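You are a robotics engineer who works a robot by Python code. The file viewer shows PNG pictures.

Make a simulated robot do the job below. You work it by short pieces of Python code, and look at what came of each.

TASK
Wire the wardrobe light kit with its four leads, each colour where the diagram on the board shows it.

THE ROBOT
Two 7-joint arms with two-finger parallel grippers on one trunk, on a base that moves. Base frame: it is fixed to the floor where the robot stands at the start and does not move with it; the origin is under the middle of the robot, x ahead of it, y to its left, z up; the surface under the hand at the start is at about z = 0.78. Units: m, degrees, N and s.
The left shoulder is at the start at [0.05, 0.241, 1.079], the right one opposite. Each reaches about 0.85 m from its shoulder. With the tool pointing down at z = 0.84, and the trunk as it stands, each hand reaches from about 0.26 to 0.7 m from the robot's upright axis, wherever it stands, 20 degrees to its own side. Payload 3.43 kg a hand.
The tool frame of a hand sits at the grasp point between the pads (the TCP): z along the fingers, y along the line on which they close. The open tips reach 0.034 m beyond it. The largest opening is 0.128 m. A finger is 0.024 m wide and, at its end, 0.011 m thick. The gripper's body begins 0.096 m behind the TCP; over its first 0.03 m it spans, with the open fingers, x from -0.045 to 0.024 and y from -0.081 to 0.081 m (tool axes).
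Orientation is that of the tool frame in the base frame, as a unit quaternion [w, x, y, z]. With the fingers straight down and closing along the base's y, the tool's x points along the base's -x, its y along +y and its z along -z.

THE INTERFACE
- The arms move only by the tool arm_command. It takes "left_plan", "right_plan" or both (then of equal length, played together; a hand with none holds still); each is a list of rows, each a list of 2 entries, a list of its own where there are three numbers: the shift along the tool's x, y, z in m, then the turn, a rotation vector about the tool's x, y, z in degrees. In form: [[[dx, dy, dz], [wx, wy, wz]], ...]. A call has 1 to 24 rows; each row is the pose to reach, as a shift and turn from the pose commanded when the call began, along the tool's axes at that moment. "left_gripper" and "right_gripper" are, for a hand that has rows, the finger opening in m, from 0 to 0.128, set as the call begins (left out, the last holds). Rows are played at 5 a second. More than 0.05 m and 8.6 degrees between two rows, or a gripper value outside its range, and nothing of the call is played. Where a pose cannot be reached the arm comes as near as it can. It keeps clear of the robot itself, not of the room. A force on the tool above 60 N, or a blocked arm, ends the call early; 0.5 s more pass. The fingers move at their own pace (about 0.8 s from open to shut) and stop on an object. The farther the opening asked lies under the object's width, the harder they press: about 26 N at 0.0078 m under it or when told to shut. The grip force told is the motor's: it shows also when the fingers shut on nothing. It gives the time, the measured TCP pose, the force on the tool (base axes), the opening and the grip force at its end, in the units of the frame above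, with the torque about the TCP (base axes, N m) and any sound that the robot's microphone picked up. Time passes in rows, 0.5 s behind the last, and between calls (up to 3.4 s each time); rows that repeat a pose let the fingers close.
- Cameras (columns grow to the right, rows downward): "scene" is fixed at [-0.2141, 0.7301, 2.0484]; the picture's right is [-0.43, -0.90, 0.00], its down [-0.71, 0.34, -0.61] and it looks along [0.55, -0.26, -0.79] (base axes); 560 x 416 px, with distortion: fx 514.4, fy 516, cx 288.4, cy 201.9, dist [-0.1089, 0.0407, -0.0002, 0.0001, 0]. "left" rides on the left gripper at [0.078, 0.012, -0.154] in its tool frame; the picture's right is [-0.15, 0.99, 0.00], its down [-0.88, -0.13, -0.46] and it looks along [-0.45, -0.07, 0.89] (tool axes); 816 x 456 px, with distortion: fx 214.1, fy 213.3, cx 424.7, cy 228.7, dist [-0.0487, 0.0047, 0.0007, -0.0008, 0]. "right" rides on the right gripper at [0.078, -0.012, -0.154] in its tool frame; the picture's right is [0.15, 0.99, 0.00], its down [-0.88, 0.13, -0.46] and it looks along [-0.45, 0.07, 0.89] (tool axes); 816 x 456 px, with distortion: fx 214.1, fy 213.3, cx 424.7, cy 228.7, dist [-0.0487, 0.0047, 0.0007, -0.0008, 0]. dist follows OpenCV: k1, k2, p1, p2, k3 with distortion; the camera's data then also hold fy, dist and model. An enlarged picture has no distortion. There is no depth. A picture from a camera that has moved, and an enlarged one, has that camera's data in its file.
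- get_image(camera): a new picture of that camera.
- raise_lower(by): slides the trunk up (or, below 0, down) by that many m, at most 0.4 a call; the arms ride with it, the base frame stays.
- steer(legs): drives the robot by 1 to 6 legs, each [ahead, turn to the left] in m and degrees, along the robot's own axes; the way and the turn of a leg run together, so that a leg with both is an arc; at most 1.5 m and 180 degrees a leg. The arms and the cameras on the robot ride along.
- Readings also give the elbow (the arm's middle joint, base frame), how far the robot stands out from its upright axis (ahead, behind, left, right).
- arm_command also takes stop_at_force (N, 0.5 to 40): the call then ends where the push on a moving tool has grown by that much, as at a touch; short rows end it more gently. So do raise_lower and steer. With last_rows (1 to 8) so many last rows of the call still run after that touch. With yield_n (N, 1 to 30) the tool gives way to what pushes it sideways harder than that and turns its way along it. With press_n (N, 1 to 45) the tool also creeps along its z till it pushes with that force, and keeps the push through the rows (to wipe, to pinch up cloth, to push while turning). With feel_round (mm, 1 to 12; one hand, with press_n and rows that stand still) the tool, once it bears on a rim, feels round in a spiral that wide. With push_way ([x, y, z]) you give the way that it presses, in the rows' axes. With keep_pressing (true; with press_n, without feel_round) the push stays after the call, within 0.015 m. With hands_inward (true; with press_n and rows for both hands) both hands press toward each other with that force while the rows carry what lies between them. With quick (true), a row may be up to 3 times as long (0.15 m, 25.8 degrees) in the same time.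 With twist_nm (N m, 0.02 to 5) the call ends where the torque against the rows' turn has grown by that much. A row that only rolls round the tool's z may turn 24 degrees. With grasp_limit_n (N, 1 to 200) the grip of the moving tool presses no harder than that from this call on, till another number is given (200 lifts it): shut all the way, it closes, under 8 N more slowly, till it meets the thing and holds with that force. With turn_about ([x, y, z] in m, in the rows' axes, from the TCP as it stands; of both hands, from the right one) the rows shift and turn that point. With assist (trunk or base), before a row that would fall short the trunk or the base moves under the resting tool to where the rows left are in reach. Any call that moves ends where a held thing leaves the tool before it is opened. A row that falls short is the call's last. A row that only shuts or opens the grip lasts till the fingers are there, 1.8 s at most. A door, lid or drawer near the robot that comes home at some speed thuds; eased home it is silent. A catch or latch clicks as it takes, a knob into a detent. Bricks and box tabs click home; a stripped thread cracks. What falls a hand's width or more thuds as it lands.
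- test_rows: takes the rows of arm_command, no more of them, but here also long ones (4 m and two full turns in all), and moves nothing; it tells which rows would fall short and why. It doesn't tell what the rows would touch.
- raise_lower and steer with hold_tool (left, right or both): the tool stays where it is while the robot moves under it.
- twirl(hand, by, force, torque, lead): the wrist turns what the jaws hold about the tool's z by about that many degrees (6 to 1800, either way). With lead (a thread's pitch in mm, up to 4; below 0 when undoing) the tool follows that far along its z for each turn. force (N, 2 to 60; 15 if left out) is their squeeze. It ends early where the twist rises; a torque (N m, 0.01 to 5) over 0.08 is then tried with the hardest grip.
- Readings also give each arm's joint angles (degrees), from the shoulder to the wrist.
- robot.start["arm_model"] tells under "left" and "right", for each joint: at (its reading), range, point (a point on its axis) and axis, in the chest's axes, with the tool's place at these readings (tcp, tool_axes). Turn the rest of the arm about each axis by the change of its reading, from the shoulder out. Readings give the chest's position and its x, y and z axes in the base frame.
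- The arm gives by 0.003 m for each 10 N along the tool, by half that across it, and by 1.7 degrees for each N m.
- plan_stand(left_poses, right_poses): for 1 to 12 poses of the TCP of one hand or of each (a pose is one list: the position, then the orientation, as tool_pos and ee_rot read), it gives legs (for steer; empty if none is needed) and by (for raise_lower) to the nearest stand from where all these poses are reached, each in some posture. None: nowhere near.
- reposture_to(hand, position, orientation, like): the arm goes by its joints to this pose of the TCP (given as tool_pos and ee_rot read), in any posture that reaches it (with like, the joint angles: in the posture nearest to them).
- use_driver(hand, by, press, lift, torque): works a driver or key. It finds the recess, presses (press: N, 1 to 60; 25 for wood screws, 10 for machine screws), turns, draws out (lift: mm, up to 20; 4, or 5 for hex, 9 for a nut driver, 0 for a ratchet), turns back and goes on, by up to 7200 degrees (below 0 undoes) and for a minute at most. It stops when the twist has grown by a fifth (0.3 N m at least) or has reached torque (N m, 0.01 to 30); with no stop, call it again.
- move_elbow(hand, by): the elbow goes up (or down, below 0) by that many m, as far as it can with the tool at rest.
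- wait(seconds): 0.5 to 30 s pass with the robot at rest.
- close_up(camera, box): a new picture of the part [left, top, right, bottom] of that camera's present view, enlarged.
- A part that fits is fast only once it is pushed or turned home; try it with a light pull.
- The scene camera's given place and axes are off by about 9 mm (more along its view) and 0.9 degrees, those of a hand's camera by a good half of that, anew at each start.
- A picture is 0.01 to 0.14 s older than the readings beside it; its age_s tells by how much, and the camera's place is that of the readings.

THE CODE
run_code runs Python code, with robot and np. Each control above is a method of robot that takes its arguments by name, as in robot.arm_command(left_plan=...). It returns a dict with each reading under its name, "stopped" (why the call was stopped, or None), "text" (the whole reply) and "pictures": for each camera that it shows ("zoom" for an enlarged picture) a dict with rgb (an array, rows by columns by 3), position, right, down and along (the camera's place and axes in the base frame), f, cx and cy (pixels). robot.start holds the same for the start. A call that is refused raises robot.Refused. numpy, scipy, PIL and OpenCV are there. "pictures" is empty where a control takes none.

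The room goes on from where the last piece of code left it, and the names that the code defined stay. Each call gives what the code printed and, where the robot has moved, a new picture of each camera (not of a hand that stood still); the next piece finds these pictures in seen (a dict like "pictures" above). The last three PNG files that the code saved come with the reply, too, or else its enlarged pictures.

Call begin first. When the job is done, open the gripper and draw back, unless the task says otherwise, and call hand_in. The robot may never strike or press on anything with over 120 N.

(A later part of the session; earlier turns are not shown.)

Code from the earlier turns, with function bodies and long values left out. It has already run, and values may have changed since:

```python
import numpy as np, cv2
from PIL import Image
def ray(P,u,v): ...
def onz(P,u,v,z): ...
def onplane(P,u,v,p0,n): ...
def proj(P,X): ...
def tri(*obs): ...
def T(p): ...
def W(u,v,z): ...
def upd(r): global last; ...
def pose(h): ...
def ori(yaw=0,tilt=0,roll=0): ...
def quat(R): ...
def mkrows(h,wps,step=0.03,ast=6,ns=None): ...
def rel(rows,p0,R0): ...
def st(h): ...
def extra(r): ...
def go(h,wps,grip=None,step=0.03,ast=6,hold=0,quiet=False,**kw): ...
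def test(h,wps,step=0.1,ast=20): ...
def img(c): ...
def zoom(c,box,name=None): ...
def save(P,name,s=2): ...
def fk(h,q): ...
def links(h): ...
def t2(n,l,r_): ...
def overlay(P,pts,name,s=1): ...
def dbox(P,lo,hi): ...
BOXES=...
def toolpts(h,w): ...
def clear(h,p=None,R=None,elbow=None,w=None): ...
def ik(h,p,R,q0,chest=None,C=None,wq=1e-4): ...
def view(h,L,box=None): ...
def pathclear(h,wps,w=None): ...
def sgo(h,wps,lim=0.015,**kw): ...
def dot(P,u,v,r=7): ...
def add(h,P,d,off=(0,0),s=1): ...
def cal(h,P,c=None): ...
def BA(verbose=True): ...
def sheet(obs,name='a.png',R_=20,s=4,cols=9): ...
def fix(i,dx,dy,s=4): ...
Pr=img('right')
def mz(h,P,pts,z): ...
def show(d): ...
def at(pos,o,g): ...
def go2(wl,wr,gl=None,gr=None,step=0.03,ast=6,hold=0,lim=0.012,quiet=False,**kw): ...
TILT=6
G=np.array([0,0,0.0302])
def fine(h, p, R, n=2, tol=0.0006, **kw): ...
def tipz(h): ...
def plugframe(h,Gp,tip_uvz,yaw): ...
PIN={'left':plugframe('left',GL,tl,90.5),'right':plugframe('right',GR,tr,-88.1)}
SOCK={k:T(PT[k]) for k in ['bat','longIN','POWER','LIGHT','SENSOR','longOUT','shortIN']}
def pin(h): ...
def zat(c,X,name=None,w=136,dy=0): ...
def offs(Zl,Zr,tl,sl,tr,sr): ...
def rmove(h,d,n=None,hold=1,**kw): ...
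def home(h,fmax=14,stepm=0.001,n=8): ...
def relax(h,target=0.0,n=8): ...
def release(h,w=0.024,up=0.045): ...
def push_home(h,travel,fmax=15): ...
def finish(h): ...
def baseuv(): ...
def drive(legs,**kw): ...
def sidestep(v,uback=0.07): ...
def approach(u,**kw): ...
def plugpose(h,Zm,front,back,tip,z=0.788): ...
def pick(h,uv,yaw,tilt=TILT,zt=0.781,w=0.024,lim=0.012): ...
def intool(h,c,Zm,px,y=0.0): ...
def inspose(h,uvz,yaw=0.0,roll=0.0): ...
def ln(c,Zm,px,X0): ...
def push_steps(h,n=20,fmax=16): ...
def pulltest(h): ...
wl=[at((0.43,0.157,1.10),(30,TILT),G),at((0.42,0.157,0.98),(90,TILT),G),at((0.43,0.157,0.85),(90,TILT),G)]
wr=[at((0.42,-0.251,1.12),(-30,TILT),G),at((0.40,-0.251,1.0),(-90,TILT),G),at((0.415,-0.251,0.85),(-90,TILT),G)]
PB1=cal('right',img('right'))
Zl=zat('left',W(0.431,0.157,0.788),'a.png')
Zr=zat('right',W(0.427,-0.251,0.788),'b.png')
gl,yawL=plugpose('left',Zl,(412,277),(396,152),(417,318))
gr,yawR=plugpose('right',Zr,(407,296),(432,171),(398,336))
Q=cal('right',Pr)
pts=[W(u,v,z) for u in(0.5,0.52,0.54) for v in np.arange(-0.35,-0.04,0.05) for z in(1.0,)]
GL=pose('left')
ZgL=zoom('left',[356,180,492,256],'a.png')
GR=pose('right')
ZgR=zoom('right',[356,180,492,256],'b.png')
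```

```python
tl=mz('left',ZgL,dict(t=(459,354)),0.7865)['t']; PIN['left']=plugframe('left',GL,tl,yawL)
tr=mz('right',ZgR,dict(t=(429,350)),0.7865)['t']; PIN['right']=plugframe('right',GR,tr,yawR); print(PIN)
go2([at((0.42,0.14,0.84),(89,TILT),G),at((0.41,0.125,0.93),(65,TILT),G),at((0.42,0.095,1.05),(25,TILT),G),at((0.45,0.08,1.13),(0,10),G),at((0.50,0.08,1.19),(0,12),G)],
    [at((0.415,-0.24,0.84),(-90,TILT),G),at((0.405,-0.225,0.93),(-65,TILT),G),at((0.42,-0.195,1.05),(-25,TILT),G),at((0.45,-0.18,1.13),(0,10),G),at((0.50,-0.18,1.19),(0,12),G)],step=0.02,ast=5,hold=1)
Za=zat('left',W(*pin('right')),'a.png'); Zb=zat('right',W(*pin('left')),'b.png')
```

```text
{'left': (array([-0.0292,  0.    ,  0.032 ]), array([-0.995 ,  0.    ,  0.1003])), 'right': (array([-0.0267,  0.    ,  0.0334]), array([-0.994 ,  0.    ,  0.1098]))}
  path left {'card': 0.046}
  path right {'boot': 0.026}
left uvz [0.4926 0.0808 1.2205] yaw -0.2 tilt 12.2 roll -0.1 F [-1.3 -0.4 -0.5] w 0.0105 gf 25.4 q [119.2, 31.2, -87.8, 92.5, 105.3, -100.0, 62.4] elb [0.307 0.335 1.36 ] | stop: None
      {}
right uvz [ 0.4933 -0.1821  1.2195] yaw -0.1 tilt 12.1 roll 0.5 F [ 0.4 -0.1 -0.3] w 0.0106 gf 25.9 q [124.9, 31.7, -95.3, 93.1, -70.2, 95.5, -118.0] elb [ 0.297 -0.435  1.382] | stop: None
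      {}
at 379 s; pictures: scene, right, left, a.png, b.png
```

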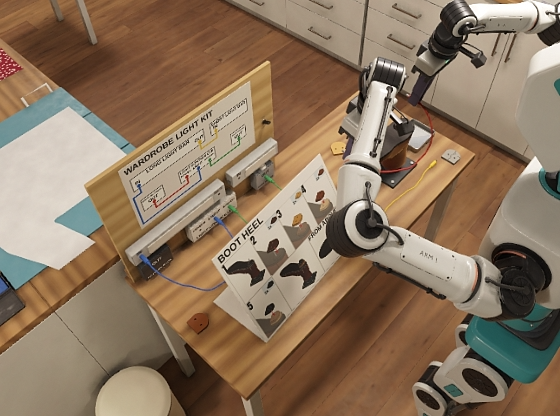

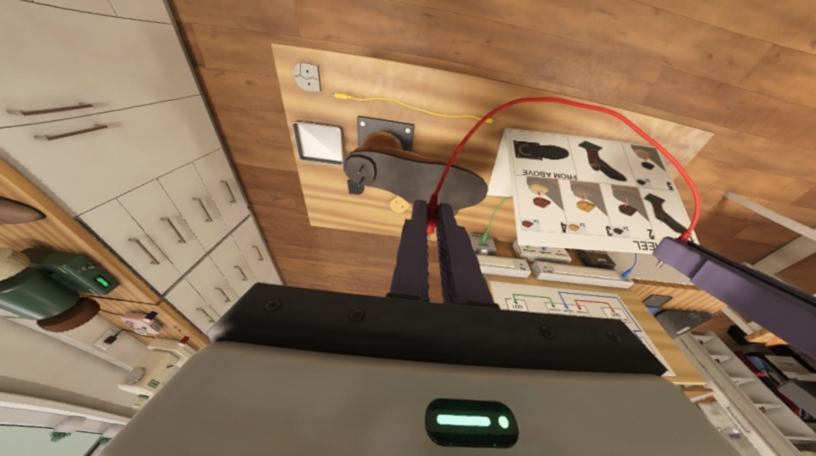

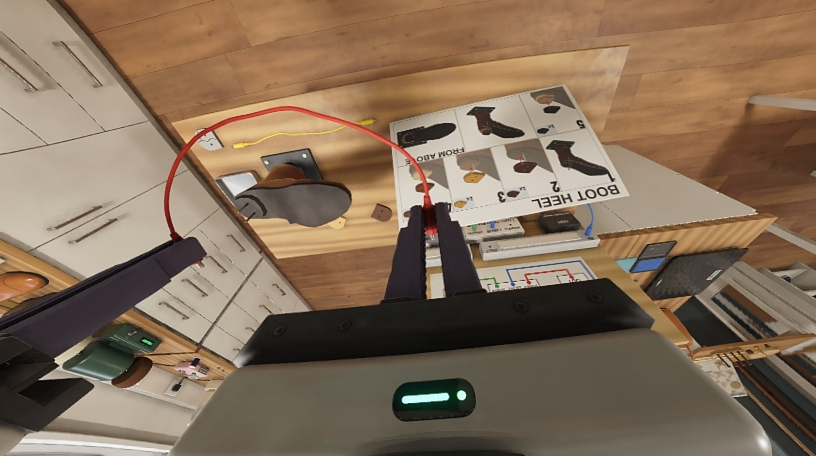

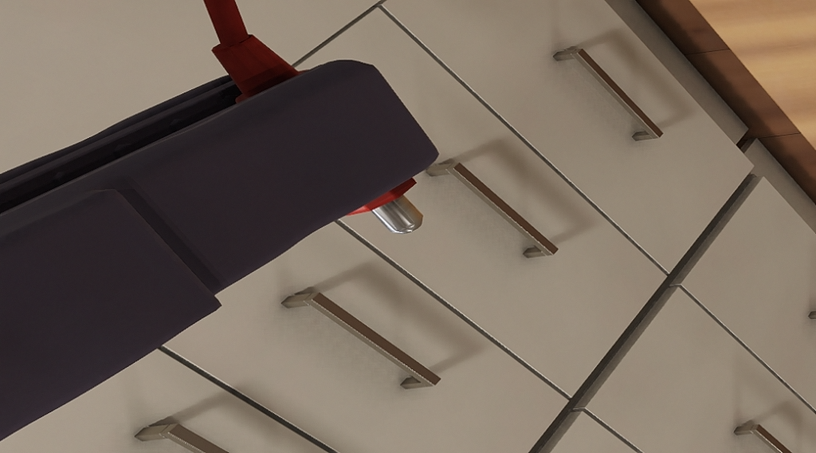

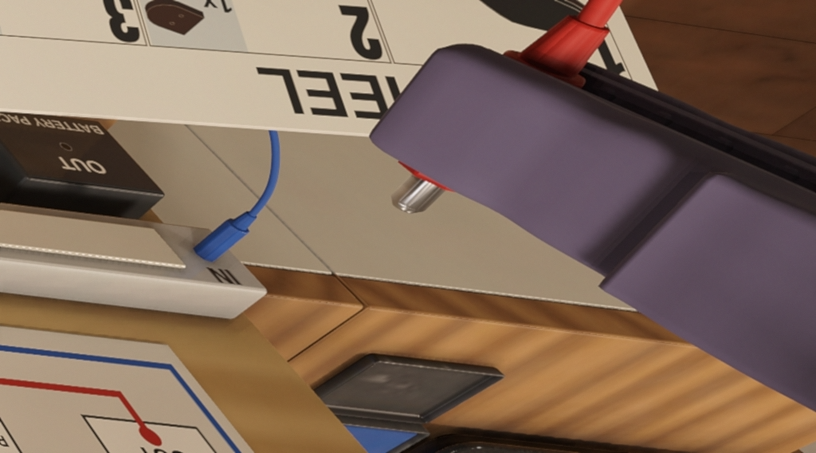

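```python
print(intool('right','left',Za,(411,230)),intool('right','left',Za,(437,158),0.013),intool('left','right',Zb,(403,208)),intool('left','right',Zb,(371,138),-0.013))
sidestep(0.30); approach(0.272)
go2([at((0.775,0.45,1.12),(0,6),G),at((0.78,0.45,1.0),(0,4),G)],[at((0.775,0.21,1.12),(0,6),G),at((0.78,0.21,1.0),(0,4),G)],step=0.02,hold=1)
```

```text
[-0.0257 -0.      0.0299] [-0.0111  0.013   0.0327] [-0.0256  0.      0.0318] [-0.0121 -0.013   0.0355]
base [0.019 0.303 0.4  ]
  >> stops so far: 1
  >> stopped in leg 1: the robot was blocked (the scanner: something stands in the base's way); the commanded pose is now the measured one
base [0.214 0.306 0.2  ]
  path left {'board': 0.044, 'bars': 0.065}
  path right {'board': 0.044, 'bars': 0.065}
left uvz [0.7785 0.4502 1.0304] yaw -0.0 tilt 4.2 roll -0.2 F [ 0.2  0.  -0.5] w 0.0109 gf 26.0 q [98.2, 25.9, -95.9, 75.4, 94.7, -86.9, 49.0] elb [0.549 0.664 1.266] | stop: None
      {'board': 0.044, 'bars': 0.064}
right uvz [0.7773 0.209  1.0288] yaw -0.4 tilt 4.4 roll 0.0 F [0.8 0.3 0.1] w 0.0106 gf 26.2 q [102.5, 18.2, -103.4, 72.1, -79.3, 82.2, -127.2] elb [ 0.561 -0.012  1.287] | stop: None
      {'board': 0.045, 'bars': 0.064}
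at 399 s; pictures: scene, right, left
```

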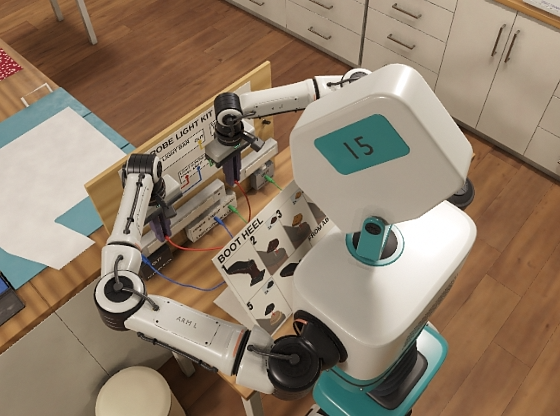

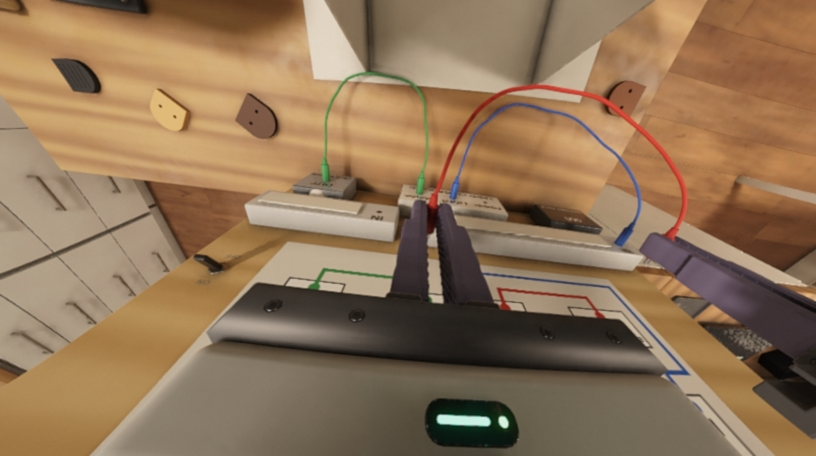

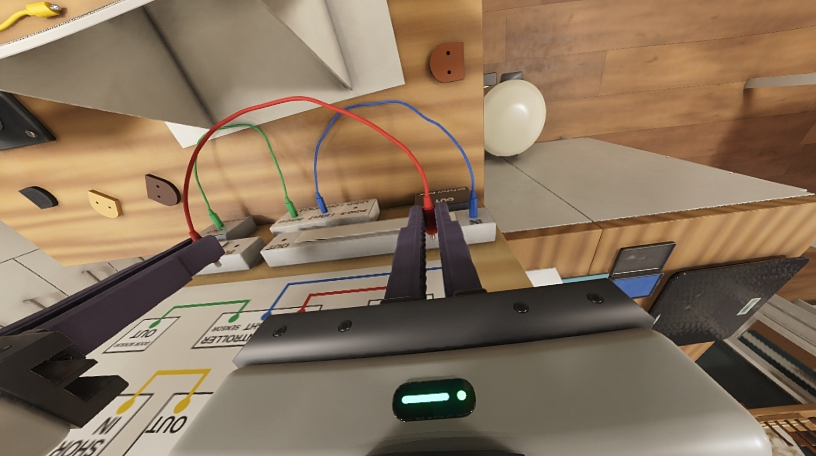

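```python
PIN['left']=(np.array([-0.0275,0,0.0312]),PIN['left'][1]); PIN['right']=(np.array([-0.0267,0,0.032]),PIN['right'][1])
s=SOCK['bat']
test('left',[inspose('left',s+[0.012,0,0],roll=5)]); test('right',[inspose('right',SOCK['POWER']+[0.012,0,0])])
go2([inspose('left',[0.813,0.45,0.92],roll=3),inspose('left',[0.815,0.46,0.85],roll=5)],[at((0.78,0.21,0.94),(0,5),G),at((0.78,0.22,0.91),(0,5),G)],step=0.015,hold=1)
sgo('left',[inspose('left',s+[-0.014,0,0],roll=5)],step=0.008,quiet=True,lim=0.01)
fine('left',*inspose('left',s+[-0.008,0,0],roll=5),tol=0.001); st('left'); print(pin('left'),s,clear('left'))
Zl=zat('left',W(*s),'a.png'); Zr=zat('right',W(*s),'b.png')
```

```text
every row is in reach
every row is in reach
  path left {'board': 0.04, 'bars': 0.028, 'card': 0.047, 'low': 0.03}
  path right {'board': 0.045, 'bars': 0.034, 'card': 0.046, 'low': 0.054}
left uvz [0.7834 0.4583 0.8784] yaw 0.2 tilt 5.6 roll 5.1 F [-0.8 -0.7 -0.7] w 0.0109 gf 26.0 q [84.3, 21.5, -103.6, 70.4, 82.2, -73.8, 51.5] elb [0.557 0.642 1.197] | stop: None
      {'card': 0.048, 'board': 0.041, 'bars': 0.033, 'low': 0.031}
right uvz [0.778  0.2205 0.9396] yaw 0.1 tilt 4.7 roll 0.3 F [-0.1  0.4 -0.5] w 0.0106 gf 26.5 q [93.3, 16.1, -106.8, 71.1, -85.4, 73.2, -125.5] elb [ 0.569 -0.001  1.244] | stop: None
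      {'card': 0.047, 'board': 0.045, 'bars': 0.033, 'low': 0.054}
   path {'card': 0.051, 'board': 0.038, 'bars': 0.015, 'low': 0.028} now {'card': 0.059, 'board': 0.038, 'bars': 0.017, 'low': 0.028}
left uvz [0.792  0.4722 0.8586] yaw -0.1 tilt 5.8 roll 5.0 F [-0.3 -0.3 -0.5] w 0.0109 gf 26.6 q [81.9, 21.7, -103.4, 66.9, 81.3, -71.6, 48.2] elb [0.557 0.641 1.187] | stop: None
[0.8226 0.4746 0.8305] [0.8313 0.4738 0.8307] {'card': 0.065, 'board': 0.033, 'bars': 0.014, 'low': 0.023}
at 405 s; pictures: scene, right, left, a.png, b.png
```

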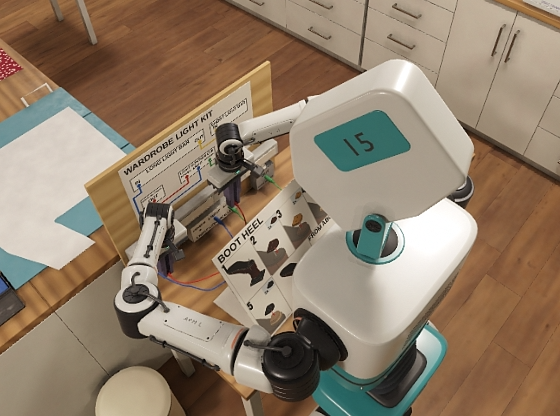

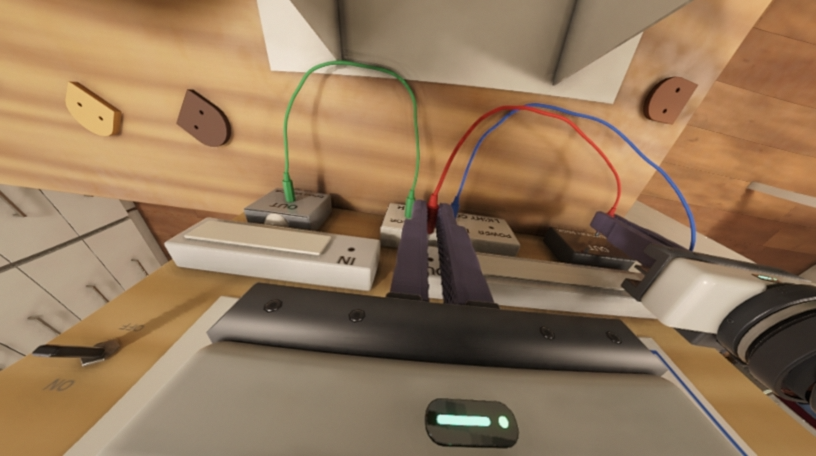

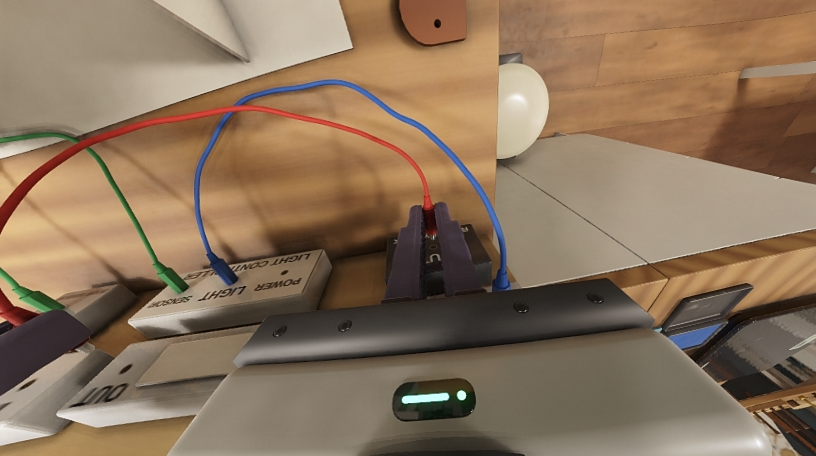

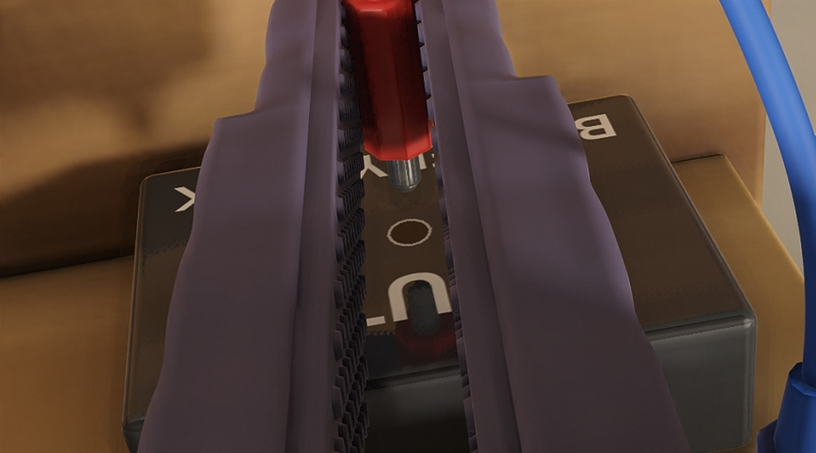

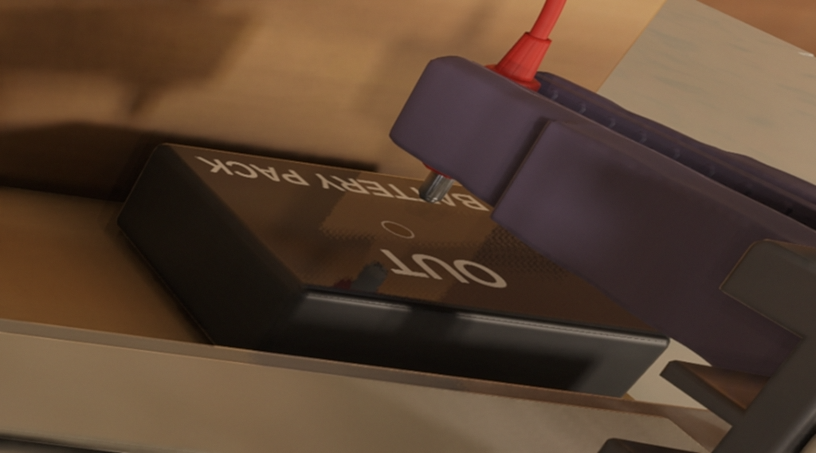

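```python
d=offs(Zl,Zr,(406,188),(409,233),(429,199),(397,230))
assert np.abs(d[1:]).max()<0.005
rmove('left',[0,d[1],d[2]]); rmove('left',[d[0]-0.003,0,0],stop_at_force=3)
Zl=zat('left',W(*s),'a.png'); Zr=zat('right',W(*s),'b.png')
```

```text
tip [0.8204 0.4744 0.8333] [0.0001, 0.0001] sock [0.8318 0.4739 0.8312] [0.0001, 0.0001] sock-tip [ 0.0113 -0.0005 -0.0021]
left pin [0.8231 0.4722 0.829 ] F [-0.7 -0.4  0.1] Tq [ 0.01 -0.    0.04] w 0.0109
left pin [0.8316 0.4727 0.8293] F [0.2 1.3 0.8] Tq [-0.02 -0.02  0.  ] w 0.0109
at 407 s; pictures: scene, left, a.png, b.png
```

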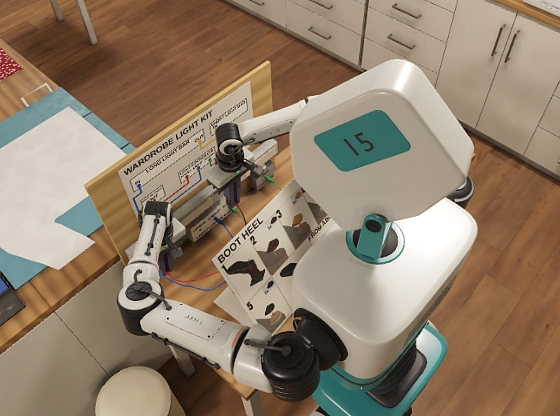

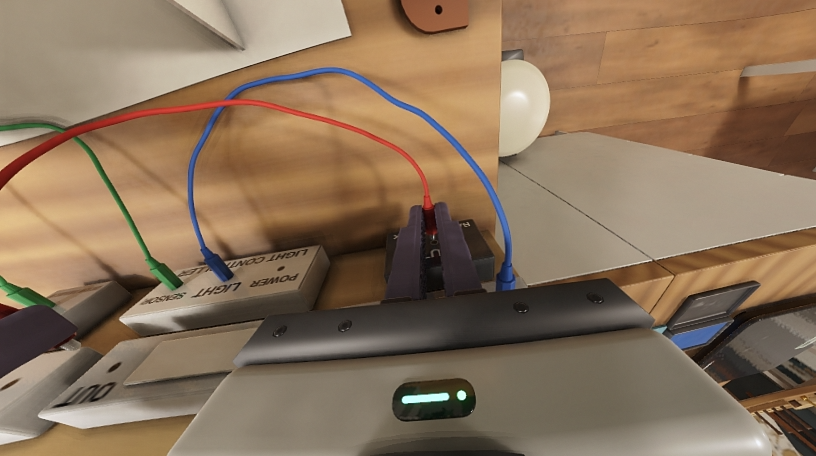

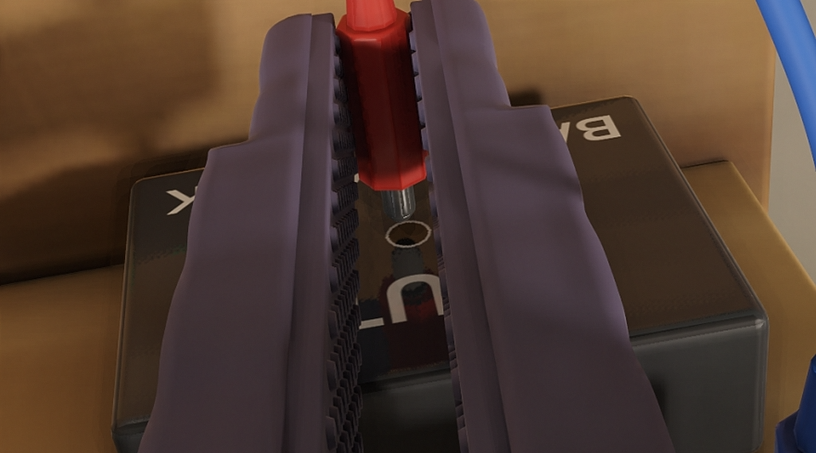

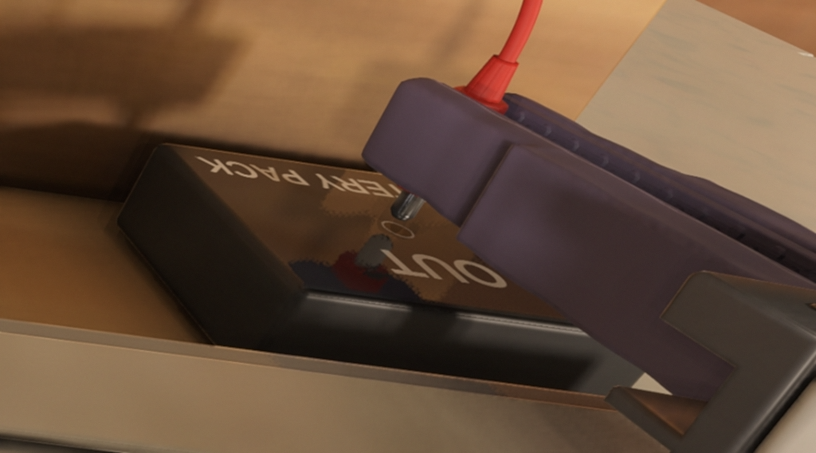

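```python
d=offs(Zl,Zr,(401,217),(408,235),(400,217),(397,230))
rmove('left',[0,np.clip(d[1],-.0012,.0012),np.clip(d[2],-.0012,.0012)])
r=rmove('left',[d[0]+0.0055,0,0],n=10,stop_at_force=5)
Zl=zat('left',W(*s),'a.png'); Zr=zat('right',W(*s),'b.png')
```

```text
tip [0.8282 0.473  0.8311] [0.0003, 0.0003] sock [0.8317 0.4737 0.8319] [0.0002, 0.0002] sock-tip [0.0035 0.0007 0.0008]
left pin [0.8323 0.4719 0.83  ] F [ 0.1  0.5 -0.5] Tq [0.03 0.01 0.01] w 0.0109
  >> left joints allow a turn about the tool's z of: [210.0, -130.0]
  >> stops so far: 1
  >> stopped in row 10 (left hand): the force on the tool changed by as much as was asked; the commanded pose now lies on the row's line, as far along as the tool got
left pin [0.8365 0.4723 0.8297] F [-0.6 -0.1  0.4] Tq [-0.02 -0.02 -0.01] w 0.0109
at 410 s; pictures: scene, left, a.png, b.png
```

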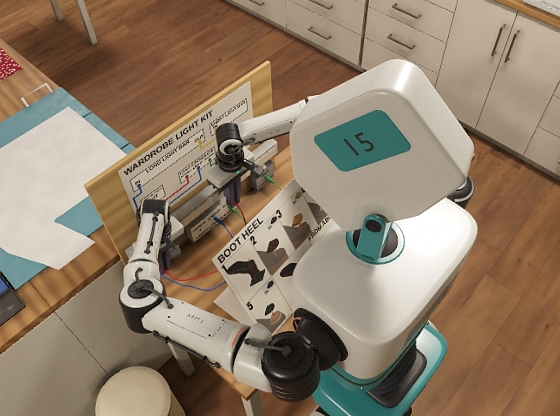

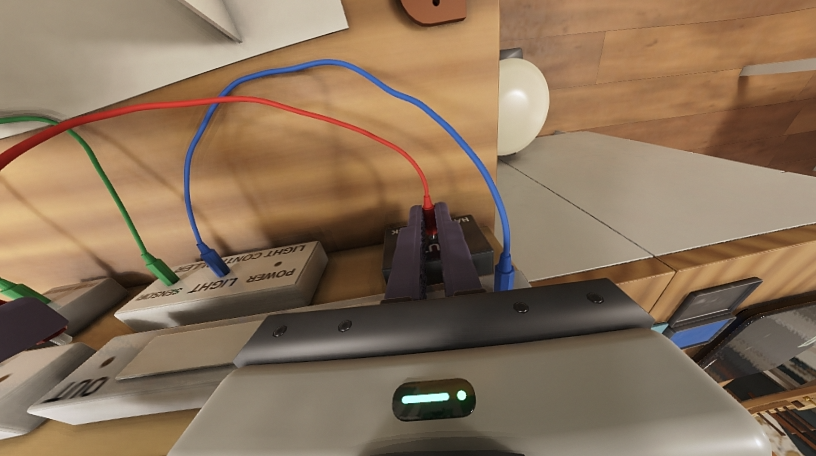

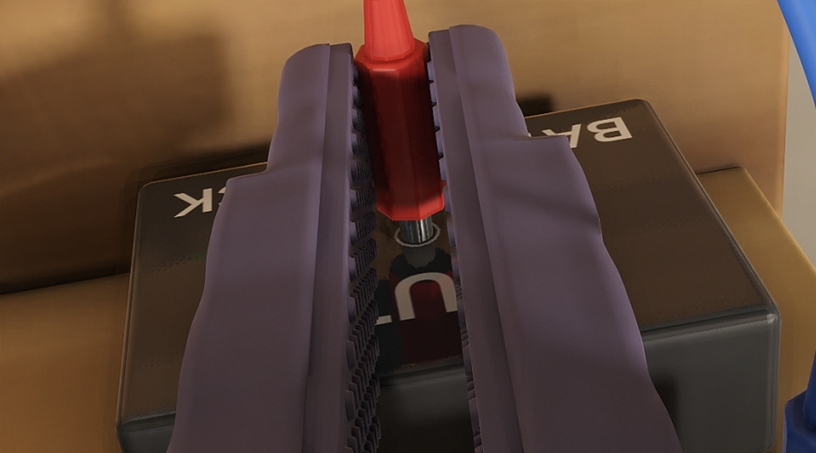

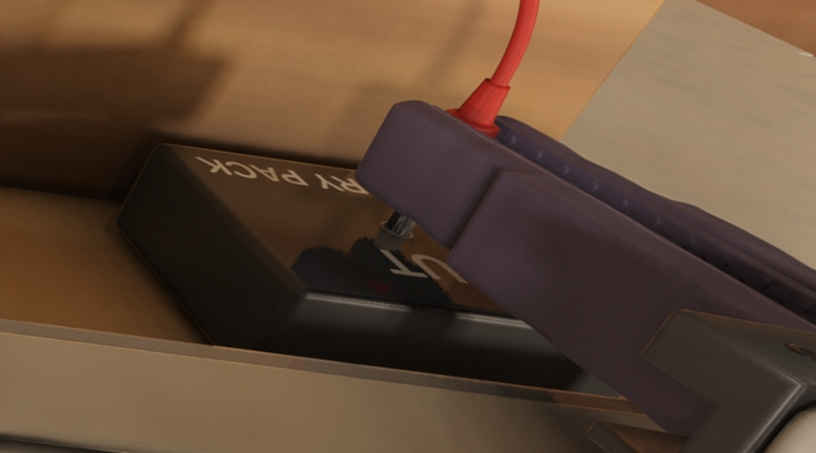

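```python
ok=push_steps('left'); print(clear('left'))
Zl=zat('left',W(*s),'a.png'); Zr=zat('right',W(*s),'b.png')
```

```text
left pin [0.8366 0.4722 0.8297] F [-4.6  0.5  0.9] Tq [0.01 0.08 0.02] w 0.0109
left pin [0.8372 0.4734 0.8295] F [-5.  -0.1  1.4] Tq [0.   0.09 0.  ] w 0.0109
left pin [0.8375 0.4734 0.8295] F [-6.  -0.7  1.2] Tq [-0.03  0.17  0.02] w 0.0109
left pin [0.8393 0.4735 0.8291] F [-9.9 -0.4  2.5] Tq [-0.01  0.19 -0.01] w 0.0109
left pin [0.8394 0.4739 0.8309] F [-11.7   0.3   3. ] Tq [ 0.03  0.24 -0.01] w 0.0109
left pin [0.8418 0.4735 0.8301] F [-8.  -0.1  0.8] Tq [-0.01  0.24  0.  ] w 0.0109
  >> left joints allow a turn about the tool's z of: [210.0, -130.0]
  >> heard: snap
  >> stops so far: 1
left pin [0.8428 0.4723 0.8311] F [-9.3  0.4  0.2] Tq [-0.01  0.24  0.01] w 0.0109
left pin [0.843  0.4722 0.831 ] F [-12.2  -0.2   1.4] Tq [0.02 0.29 0.02] w 0.0109
heard True
{'board': 0.01, 'bars': 0.004, 'low': 0.002}
at 417 s; pictures: scene, left, a.png, b.png
```

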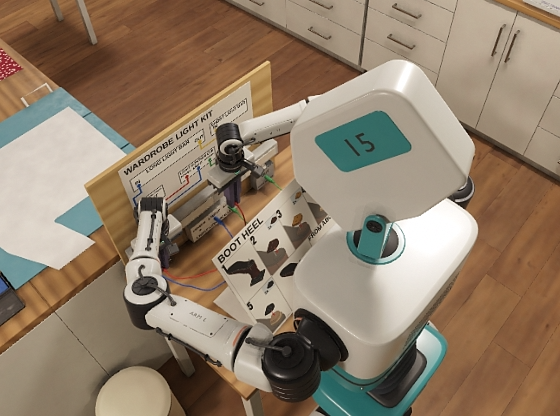

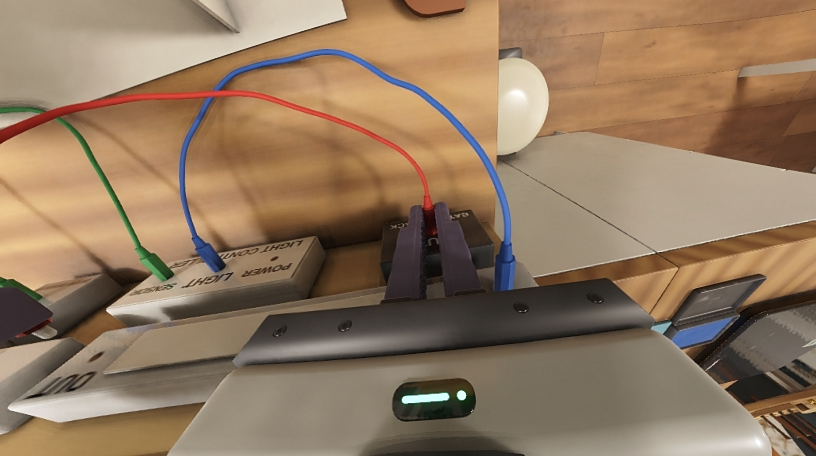

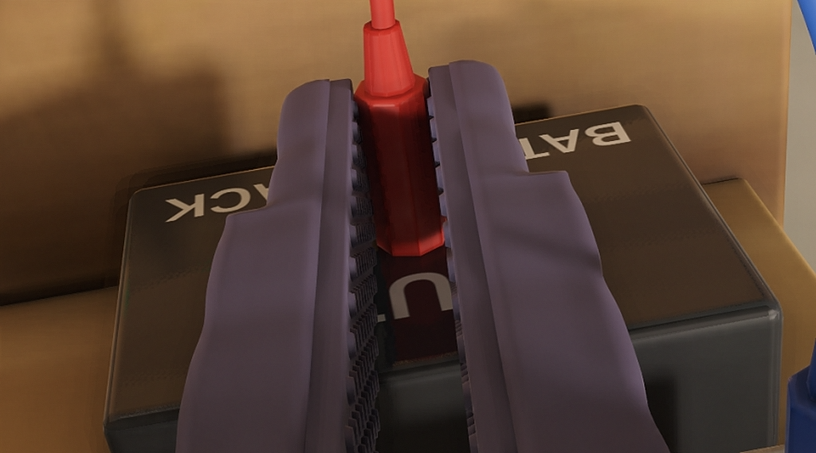

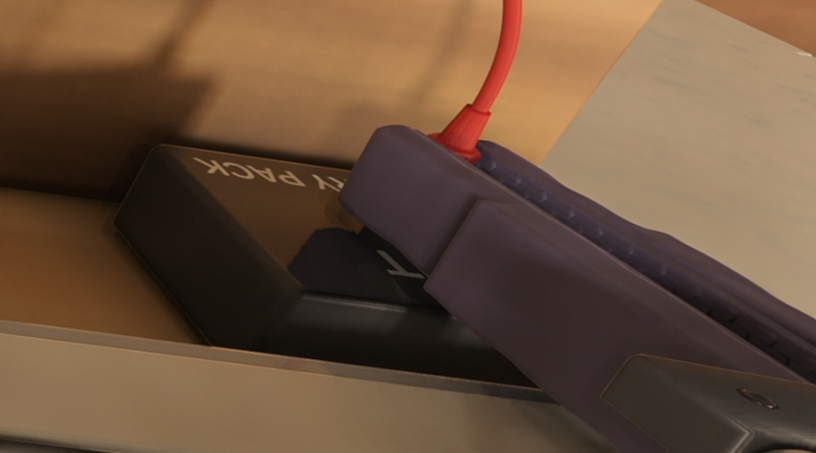

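```python
pulltest('left')
go('left',[(None,None)],grip=0.02,hold=2,quiet=True)
p,R=pose('left'); go('left',[(p-0.018*R[:,2]+W(-0.010,0,0),R)],step=0.006,quiet=True); print(clear('left'))
sgo('left',[at((0.79,0.462,0.88),(0,5,4),G),at((0.78,0.462,0.96),(0,5,0),G),at((0.77,0.53,0.97),(0,6,0),G)],step=0.015,lim=0.008)
s=SOCK['POWER']
sgo('right',[inspose('right',s+[-0.02,0,0.075])],step=0.015,lim=0.008,quiet=True)
sgo('right',[inspose('right',s+[-0.016,0,0.0])],step=0.012,lim=0.008,quiet=True); 
assert clear('right').get('arm-card',1)>0.02
fine('right',*inspose('right',s+[-0.008,-0.004,-0.001]),tol=0.001); st('right'); print(pin('right'),s,clear('right'))
Zl=zat('left',W(*s),'a.png'); Zr=zat('right',W(*s),'b.png'); print(proj(cal('right',Zr),W(*pin('right'))))
```

```text
left pin [0.843  0.4722 0.8311] F [-3.5 -1.4 -0.1] Tq [-0.04  0.13 -0.03] w 0.0109
left pin [0.8429 0.4721 0.8311] F [-3.2  0.9 -1.3] Tq [-0.    0.19 -0.04] w 0.0109
left pin [0.8429 0.4722 0.8311] F [ 1.7 -2.2 -2.5] Tq [-0.04  0.03 -0.1 ] w 0.0109
left pin [0.8429 0.4721 0.8311] F [ 0.4  0.3 -2.1] Tq [-0.06  0.07 -0.02] w 0.0109
left pin [0.843  0.4721 0.8312] F [-1.   1.3  0.1] Tq [0.02 0.09 0.01] w 0.0109
left pin [0.843  0.4721 0.8312] F [-0.5  0.5 -0.5] Tq [-0.01  0.08  0.01] w 0.0109
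left pin [0.8429 0.4722 0.8312] F [ 2.4 -1.2 -1.1] Tq [-0.05 -0.02  0.02] w 0.0109
pull moved [-0.      0.0001 -0.    ] F [ 2.4 -1.2 -1.1]
left pin [0.8429 0.4722 0.8312] F [1.5 2.1 0.7] Tq [ 0.03 -0.03 -0.03] w 0.0109
left pin [0.8429 0.4722 0.8313] F [-0.   0.4  0.5] Tq [-0.02 -0.06  0.03] w 0.0109
{'card': 0.067, 'board': 0.025, 'bars': 0.017, 'low': 0.014}
  >> left joints allow a turn about the tool's z of: [210.0, -120.0]
  >> stops so far: 1
left uvz [0.7693 0.5304 1.0008] yaw -0.2 tilt 5.9 roll -0.2 F [ 0.8  0.9 -0.6] w 0.0197 gf 0.2 q [94.9, 39.2, -95.9, 84.3, 89.9, -83.3, 44.8] elb [0.517 0.726 1.248] | stop: None
   path {'card': 0.056, 'board': 0.028, 'bars': 0.018, 'low': 0.017} now {'board': 0.056, 'bars': 0.049}
   path {'card': 0.046, 'board': 0.044, 'bars': 0.03, 'low': 0.049} now {'card': 0.044, 'board': 0.047, 'bars': 0.031, 'low': 0.049}
   path {'card': 0.032, 'board': 0.041, 'bars': 0.02, 'low': 0.03} now {'card': 0.041, 'board': 0.043, 'bars': 0.021, 'low': 0.032, 'arm-card': 0.049}
right uvz [0.7915 0.3114 0.8592] yaw -0.5 tilt 6.2 roll 0.3 F [ 0.4 -0.  -1.3] w 0.0106 gf 26.0 q [82.8, -3.1, -107.8, 47.8, -88.6, 68.2, -126.8] elb [0.571 0.101 1.184] | stop: None
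[0.8215 0.3113 0.8303] [0.8305 0.3162 0.8314] {'card': 0.049, 'board': 0.034, 'bars': 0.017, 'low': 0.023, 'arm-card': 0.049}
[[391.0439 178.6865]]
at 437 s; pictures: scene, right, left, a.png, b.png
```

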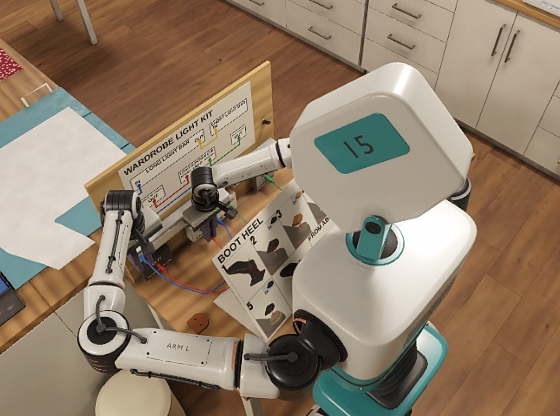

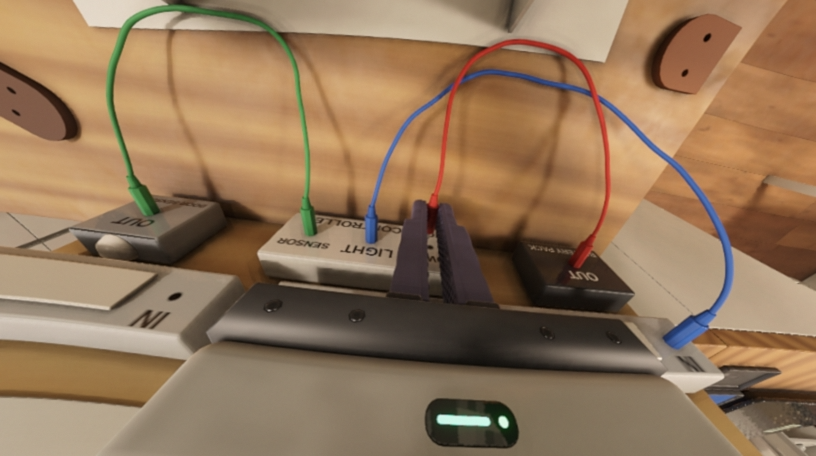

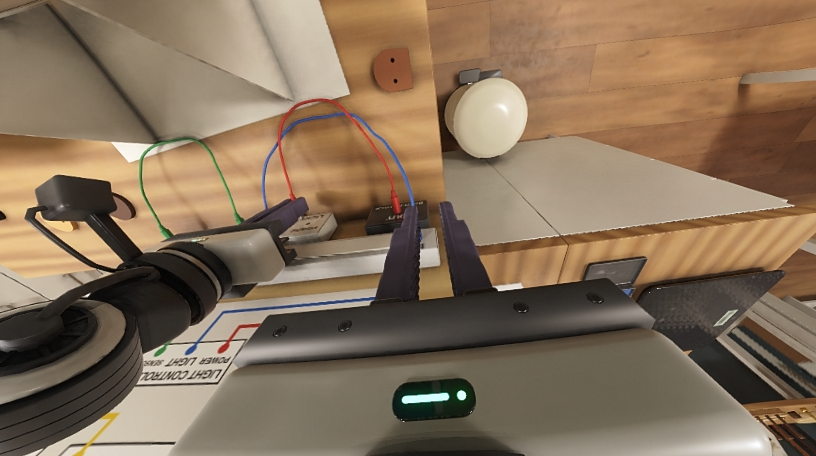

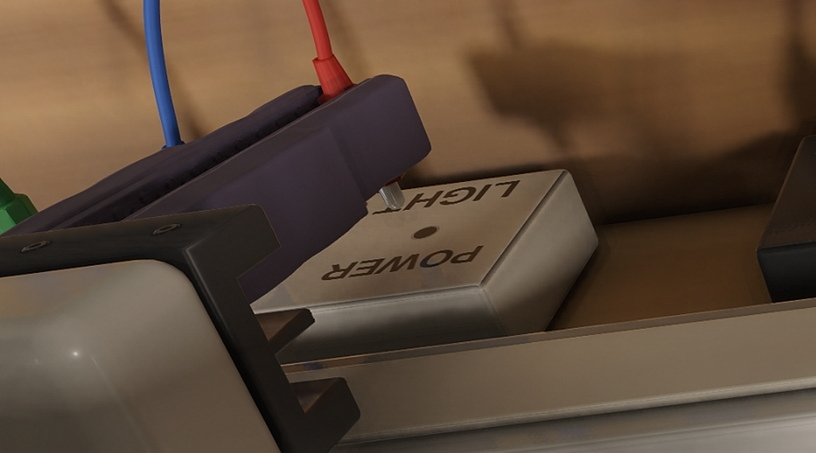

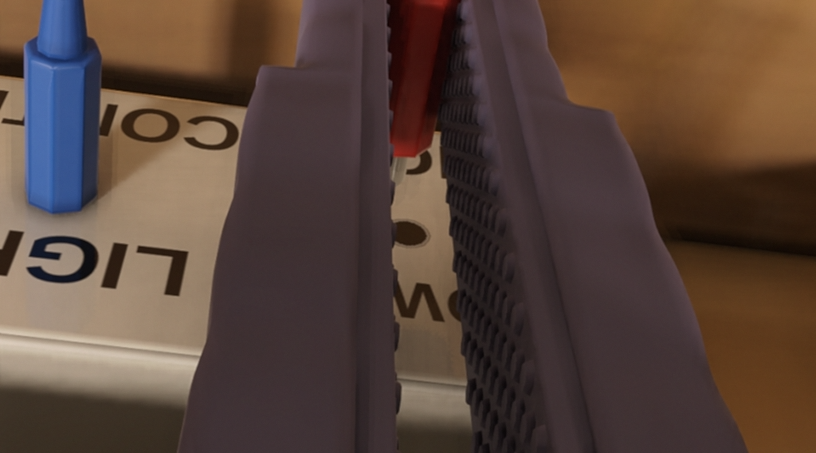

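```python
d=offs(Zl,Zr,(398,204),(425,232),(390,181),(408,234))
assert np.abs(d[1:]).max()<0.007
rmove('right',[0,d[1],d[2]]); rmove('right',[d[0]-0.003,0,0],stop_at_force=3)
Zl=zat('left',W(*s),'a.png'); Zr=zat('right',W(*s),'b.png')
Image.fromarray(ln('left',Zl,(425,232),W(*s))).save('c.png')
```

```text
tip [0.8221 0.3113 0.8298] [0.0001, 0.0001] sock [0.8318 0.3158 0.831 ] [0.0001, 0.0001] sock-tip [0.0096 0.0045 0.0012]
right pin [0.8222 0.3153 0.8298] F [-0.4 -0.   0.2] Tq [-0.04 -0.01  0.  ] w 0.0106
right pin [0.8293 0.3161 0.8313] F [-0.7  0.6  0. ] Tq [-0.02  0.01  0.04] w 0.0106
at 438 s; pictures: scene, right, a.png, b.png, c.png
```

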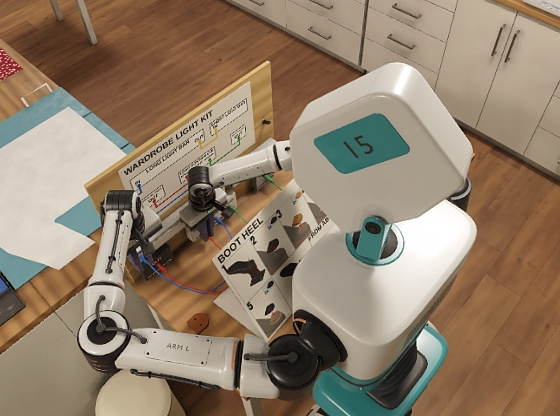

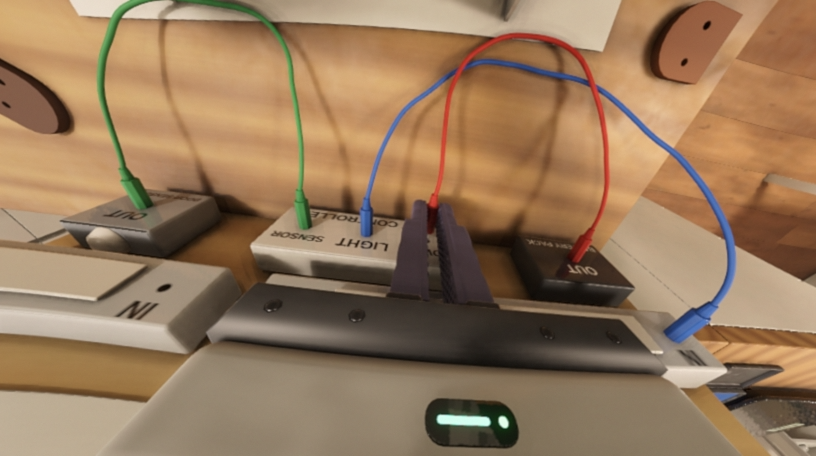

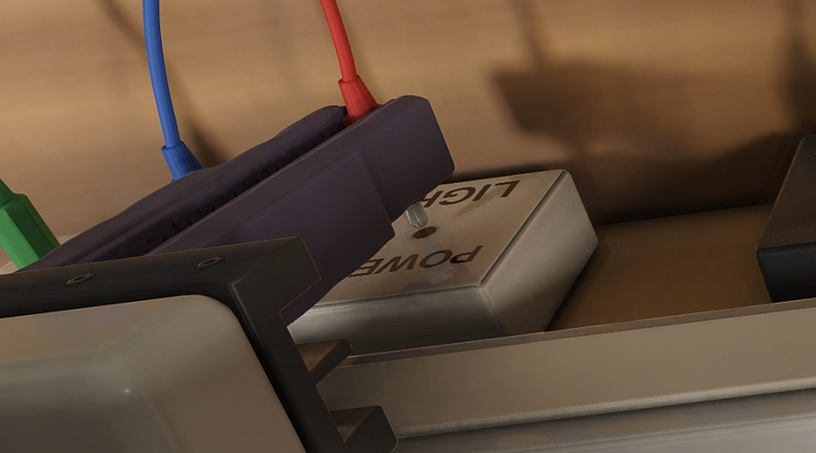

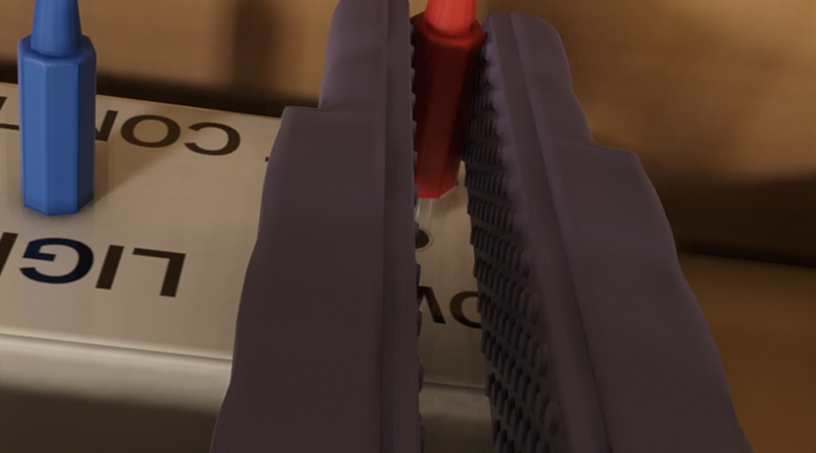

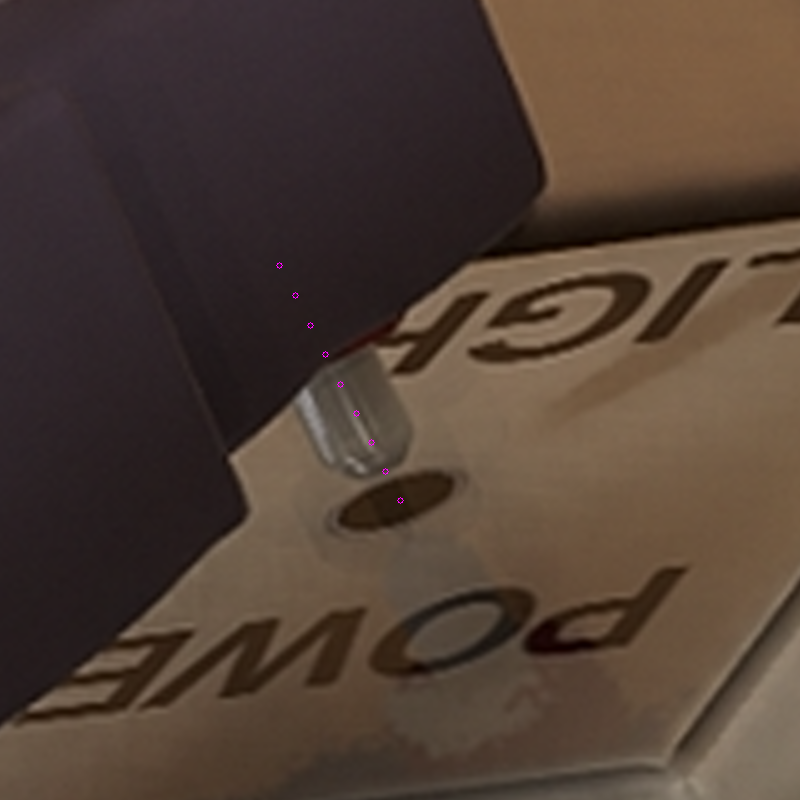

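```python
r=rmove('right',[0.008,0,0],n=8,stop_at_force=5)
ok=push_steps('right')
if ok:
    pulltest('right')
    go('right',[(None,None)],grip=0.022,hold=2,quiet=True)
    p,R=pose('right'); go('right',[(p-0.025*R[:,2]+W(-0.010,0,0),R)],step=0.006,quiet=True); print(clear('right'))
    sgo('right',[at((0.786,0.316,0.93),(0,3),G),at((0.775,0.28,0.98),(0,3),G)],lim=0.008)
Zl=zat('left',W(*s),'a.png'); Zr=zat('right',W(*SOCK['bat']),'b.png')
```

```text
>> right joints allow a turn about the tool's z of: [300.0, -40.0]
  >> stops so far: 1
  >> stopped in row 9 (right hand): the force on the tool changed by as much as was asked; the commanded pose now lies on the row's line, as far along as the tool got
right pin [0.835  0.3156 0.8317] F [-1.   0.2 -0.3] Tq [-0.    0.04  0.01] w 0.0106
right pin [0.8349 0.3158 0.8317] F [-3.5 -0.   0. ] Tq [-0.06  0.1  -0.02] w 0.0106
right pin [0.8351 0.3159 0.8311] F [-5.4 -0.8  0.7] Tq [-0.03  0.12  0.  ] w 0.0106
right pin [0.8347 0.316  0.83  ] F [-7.4 -1.9  1.3] Tq [-0.04  0.2  -0.06] w 0.0106
right pin [0.835  0.316  0.8299] F [-8.  -2.2  1.8] Tq [-0.07  0.23 -0.06] w 0.0106
right pin [0.8366 0.3169 0.8305] F [-9.4 -1.9  1.5] Tq [-0.04  0.28 -0.06] w 0.0106
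right pin [0.837  0.3169 0.8305] F [-10.4  -1.1   1.8] Tq [-0.02  0.32 -0.04] w 0.0106
  >> right joints allow a turn about the tool's z of: [310.0, -30.0]
  >> heard: snap
  >> stops so far: 1
right pin [0.8399 0.3166 0.8302] F [-9.3 -1.3  2.1] Tq [-0.01  0.22  0.  ] w 0.0106
right pin [0.8403 0.3162 0.8299] F [-9.2 -1.3  2. ] Tq [-0.05  0.26  0.  ] w 0.0106
right pin [0.8403 0.3162 0.8298] F [-11.6  -1.9   0.8] Tq [-0.02  0.25 -0.06] w 0.0106
heard True
right pin [0.8403 0.3161 0.8298] F [-6.   0.4 -1.7] Tq [0.02 0.19 0.02] w 0.0106
right pin [0.8403 0.3161 0.8299] F [-2.3  2.4 -2.5] Tq [0.03 0.14 0.06] w 0.0106
right pin [0.8403 0.3162 0.8299] F [-2.4  1.7 -0.2] Tq [0.04 0.09 0.04] w 0.0106
right pin [0.8403 0.3161 0.83  ] F [ 1.4  3.4 -1.1] Tq [0.08 0.02 0.07] w 0.0106
right pin [0.8404 0.3162 0.8301] F [ 1.9 -1.2  0.4] Tq [-0.03 -0.04 -0.01] w 0.0106
right pin [0.8403 0.3162 0.83  ] F [ 1.3 -0.9 -0.2] Tq [-0.01 -0.01  0.01] w 0.0106
right pin [0.8403 0.3162 0.83  ] F [-0.1 -0.8 -0.4] Tq [-0.01  0.05 -0.01] w 0.0106
right pin [0.8403 0.3161 0.83  ] F [ 5.1  2.  -1.3] Tq [ 0.05 -0.08  0.07] w 0.0106
right pin [0.8402 0.316  0.83  ] F [ 2.4  0.9 -0.3] Tq [ 0.03 -0.06  0.  ] w 0.0106
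pull moved [-0.0001 -0.0002 -0.    ] F [ 2.4  0.9 -0.3]
right pin [0.8403 0.316  0.83  ] F [0.2 0.2 1.3] Tq [ 0.04 -0.01  0.03] w 0.0106
right pin [0.8403 0.3161 0.83  ] F [ 0.4 -0.4  0.1] Tq [ 0.02 -0.01 -0.01] w 0.0106
{'card': 0.049, 'board': 0.027, 'bars': 0.018, 'low': 0.016, 'arm-card': 0.065}
  >> right joints allow a turn about the tool's z of: [300.0, -40.0]
  >> stops so far: 1
right uvz [0.7749 0.2803 1.0093] yaw -0.1 tilt 3.0 roll 0.3 F [ 1.  -0.2  0.1] w 0.0218 gf 0.1 q [97.8, 7.1, -100.2, 63.0, -81.1, 83.5, -124.7] elb [0.575 0.045 1.263] | stop: None
   path {'card': 0.049, 'board': 0.028, 'bars': 0.017, 'low': 0.018} now {'board': 0.045, 'bars': 0.05}
at 463 s; pictures: scene, right, a.png, b.png
```

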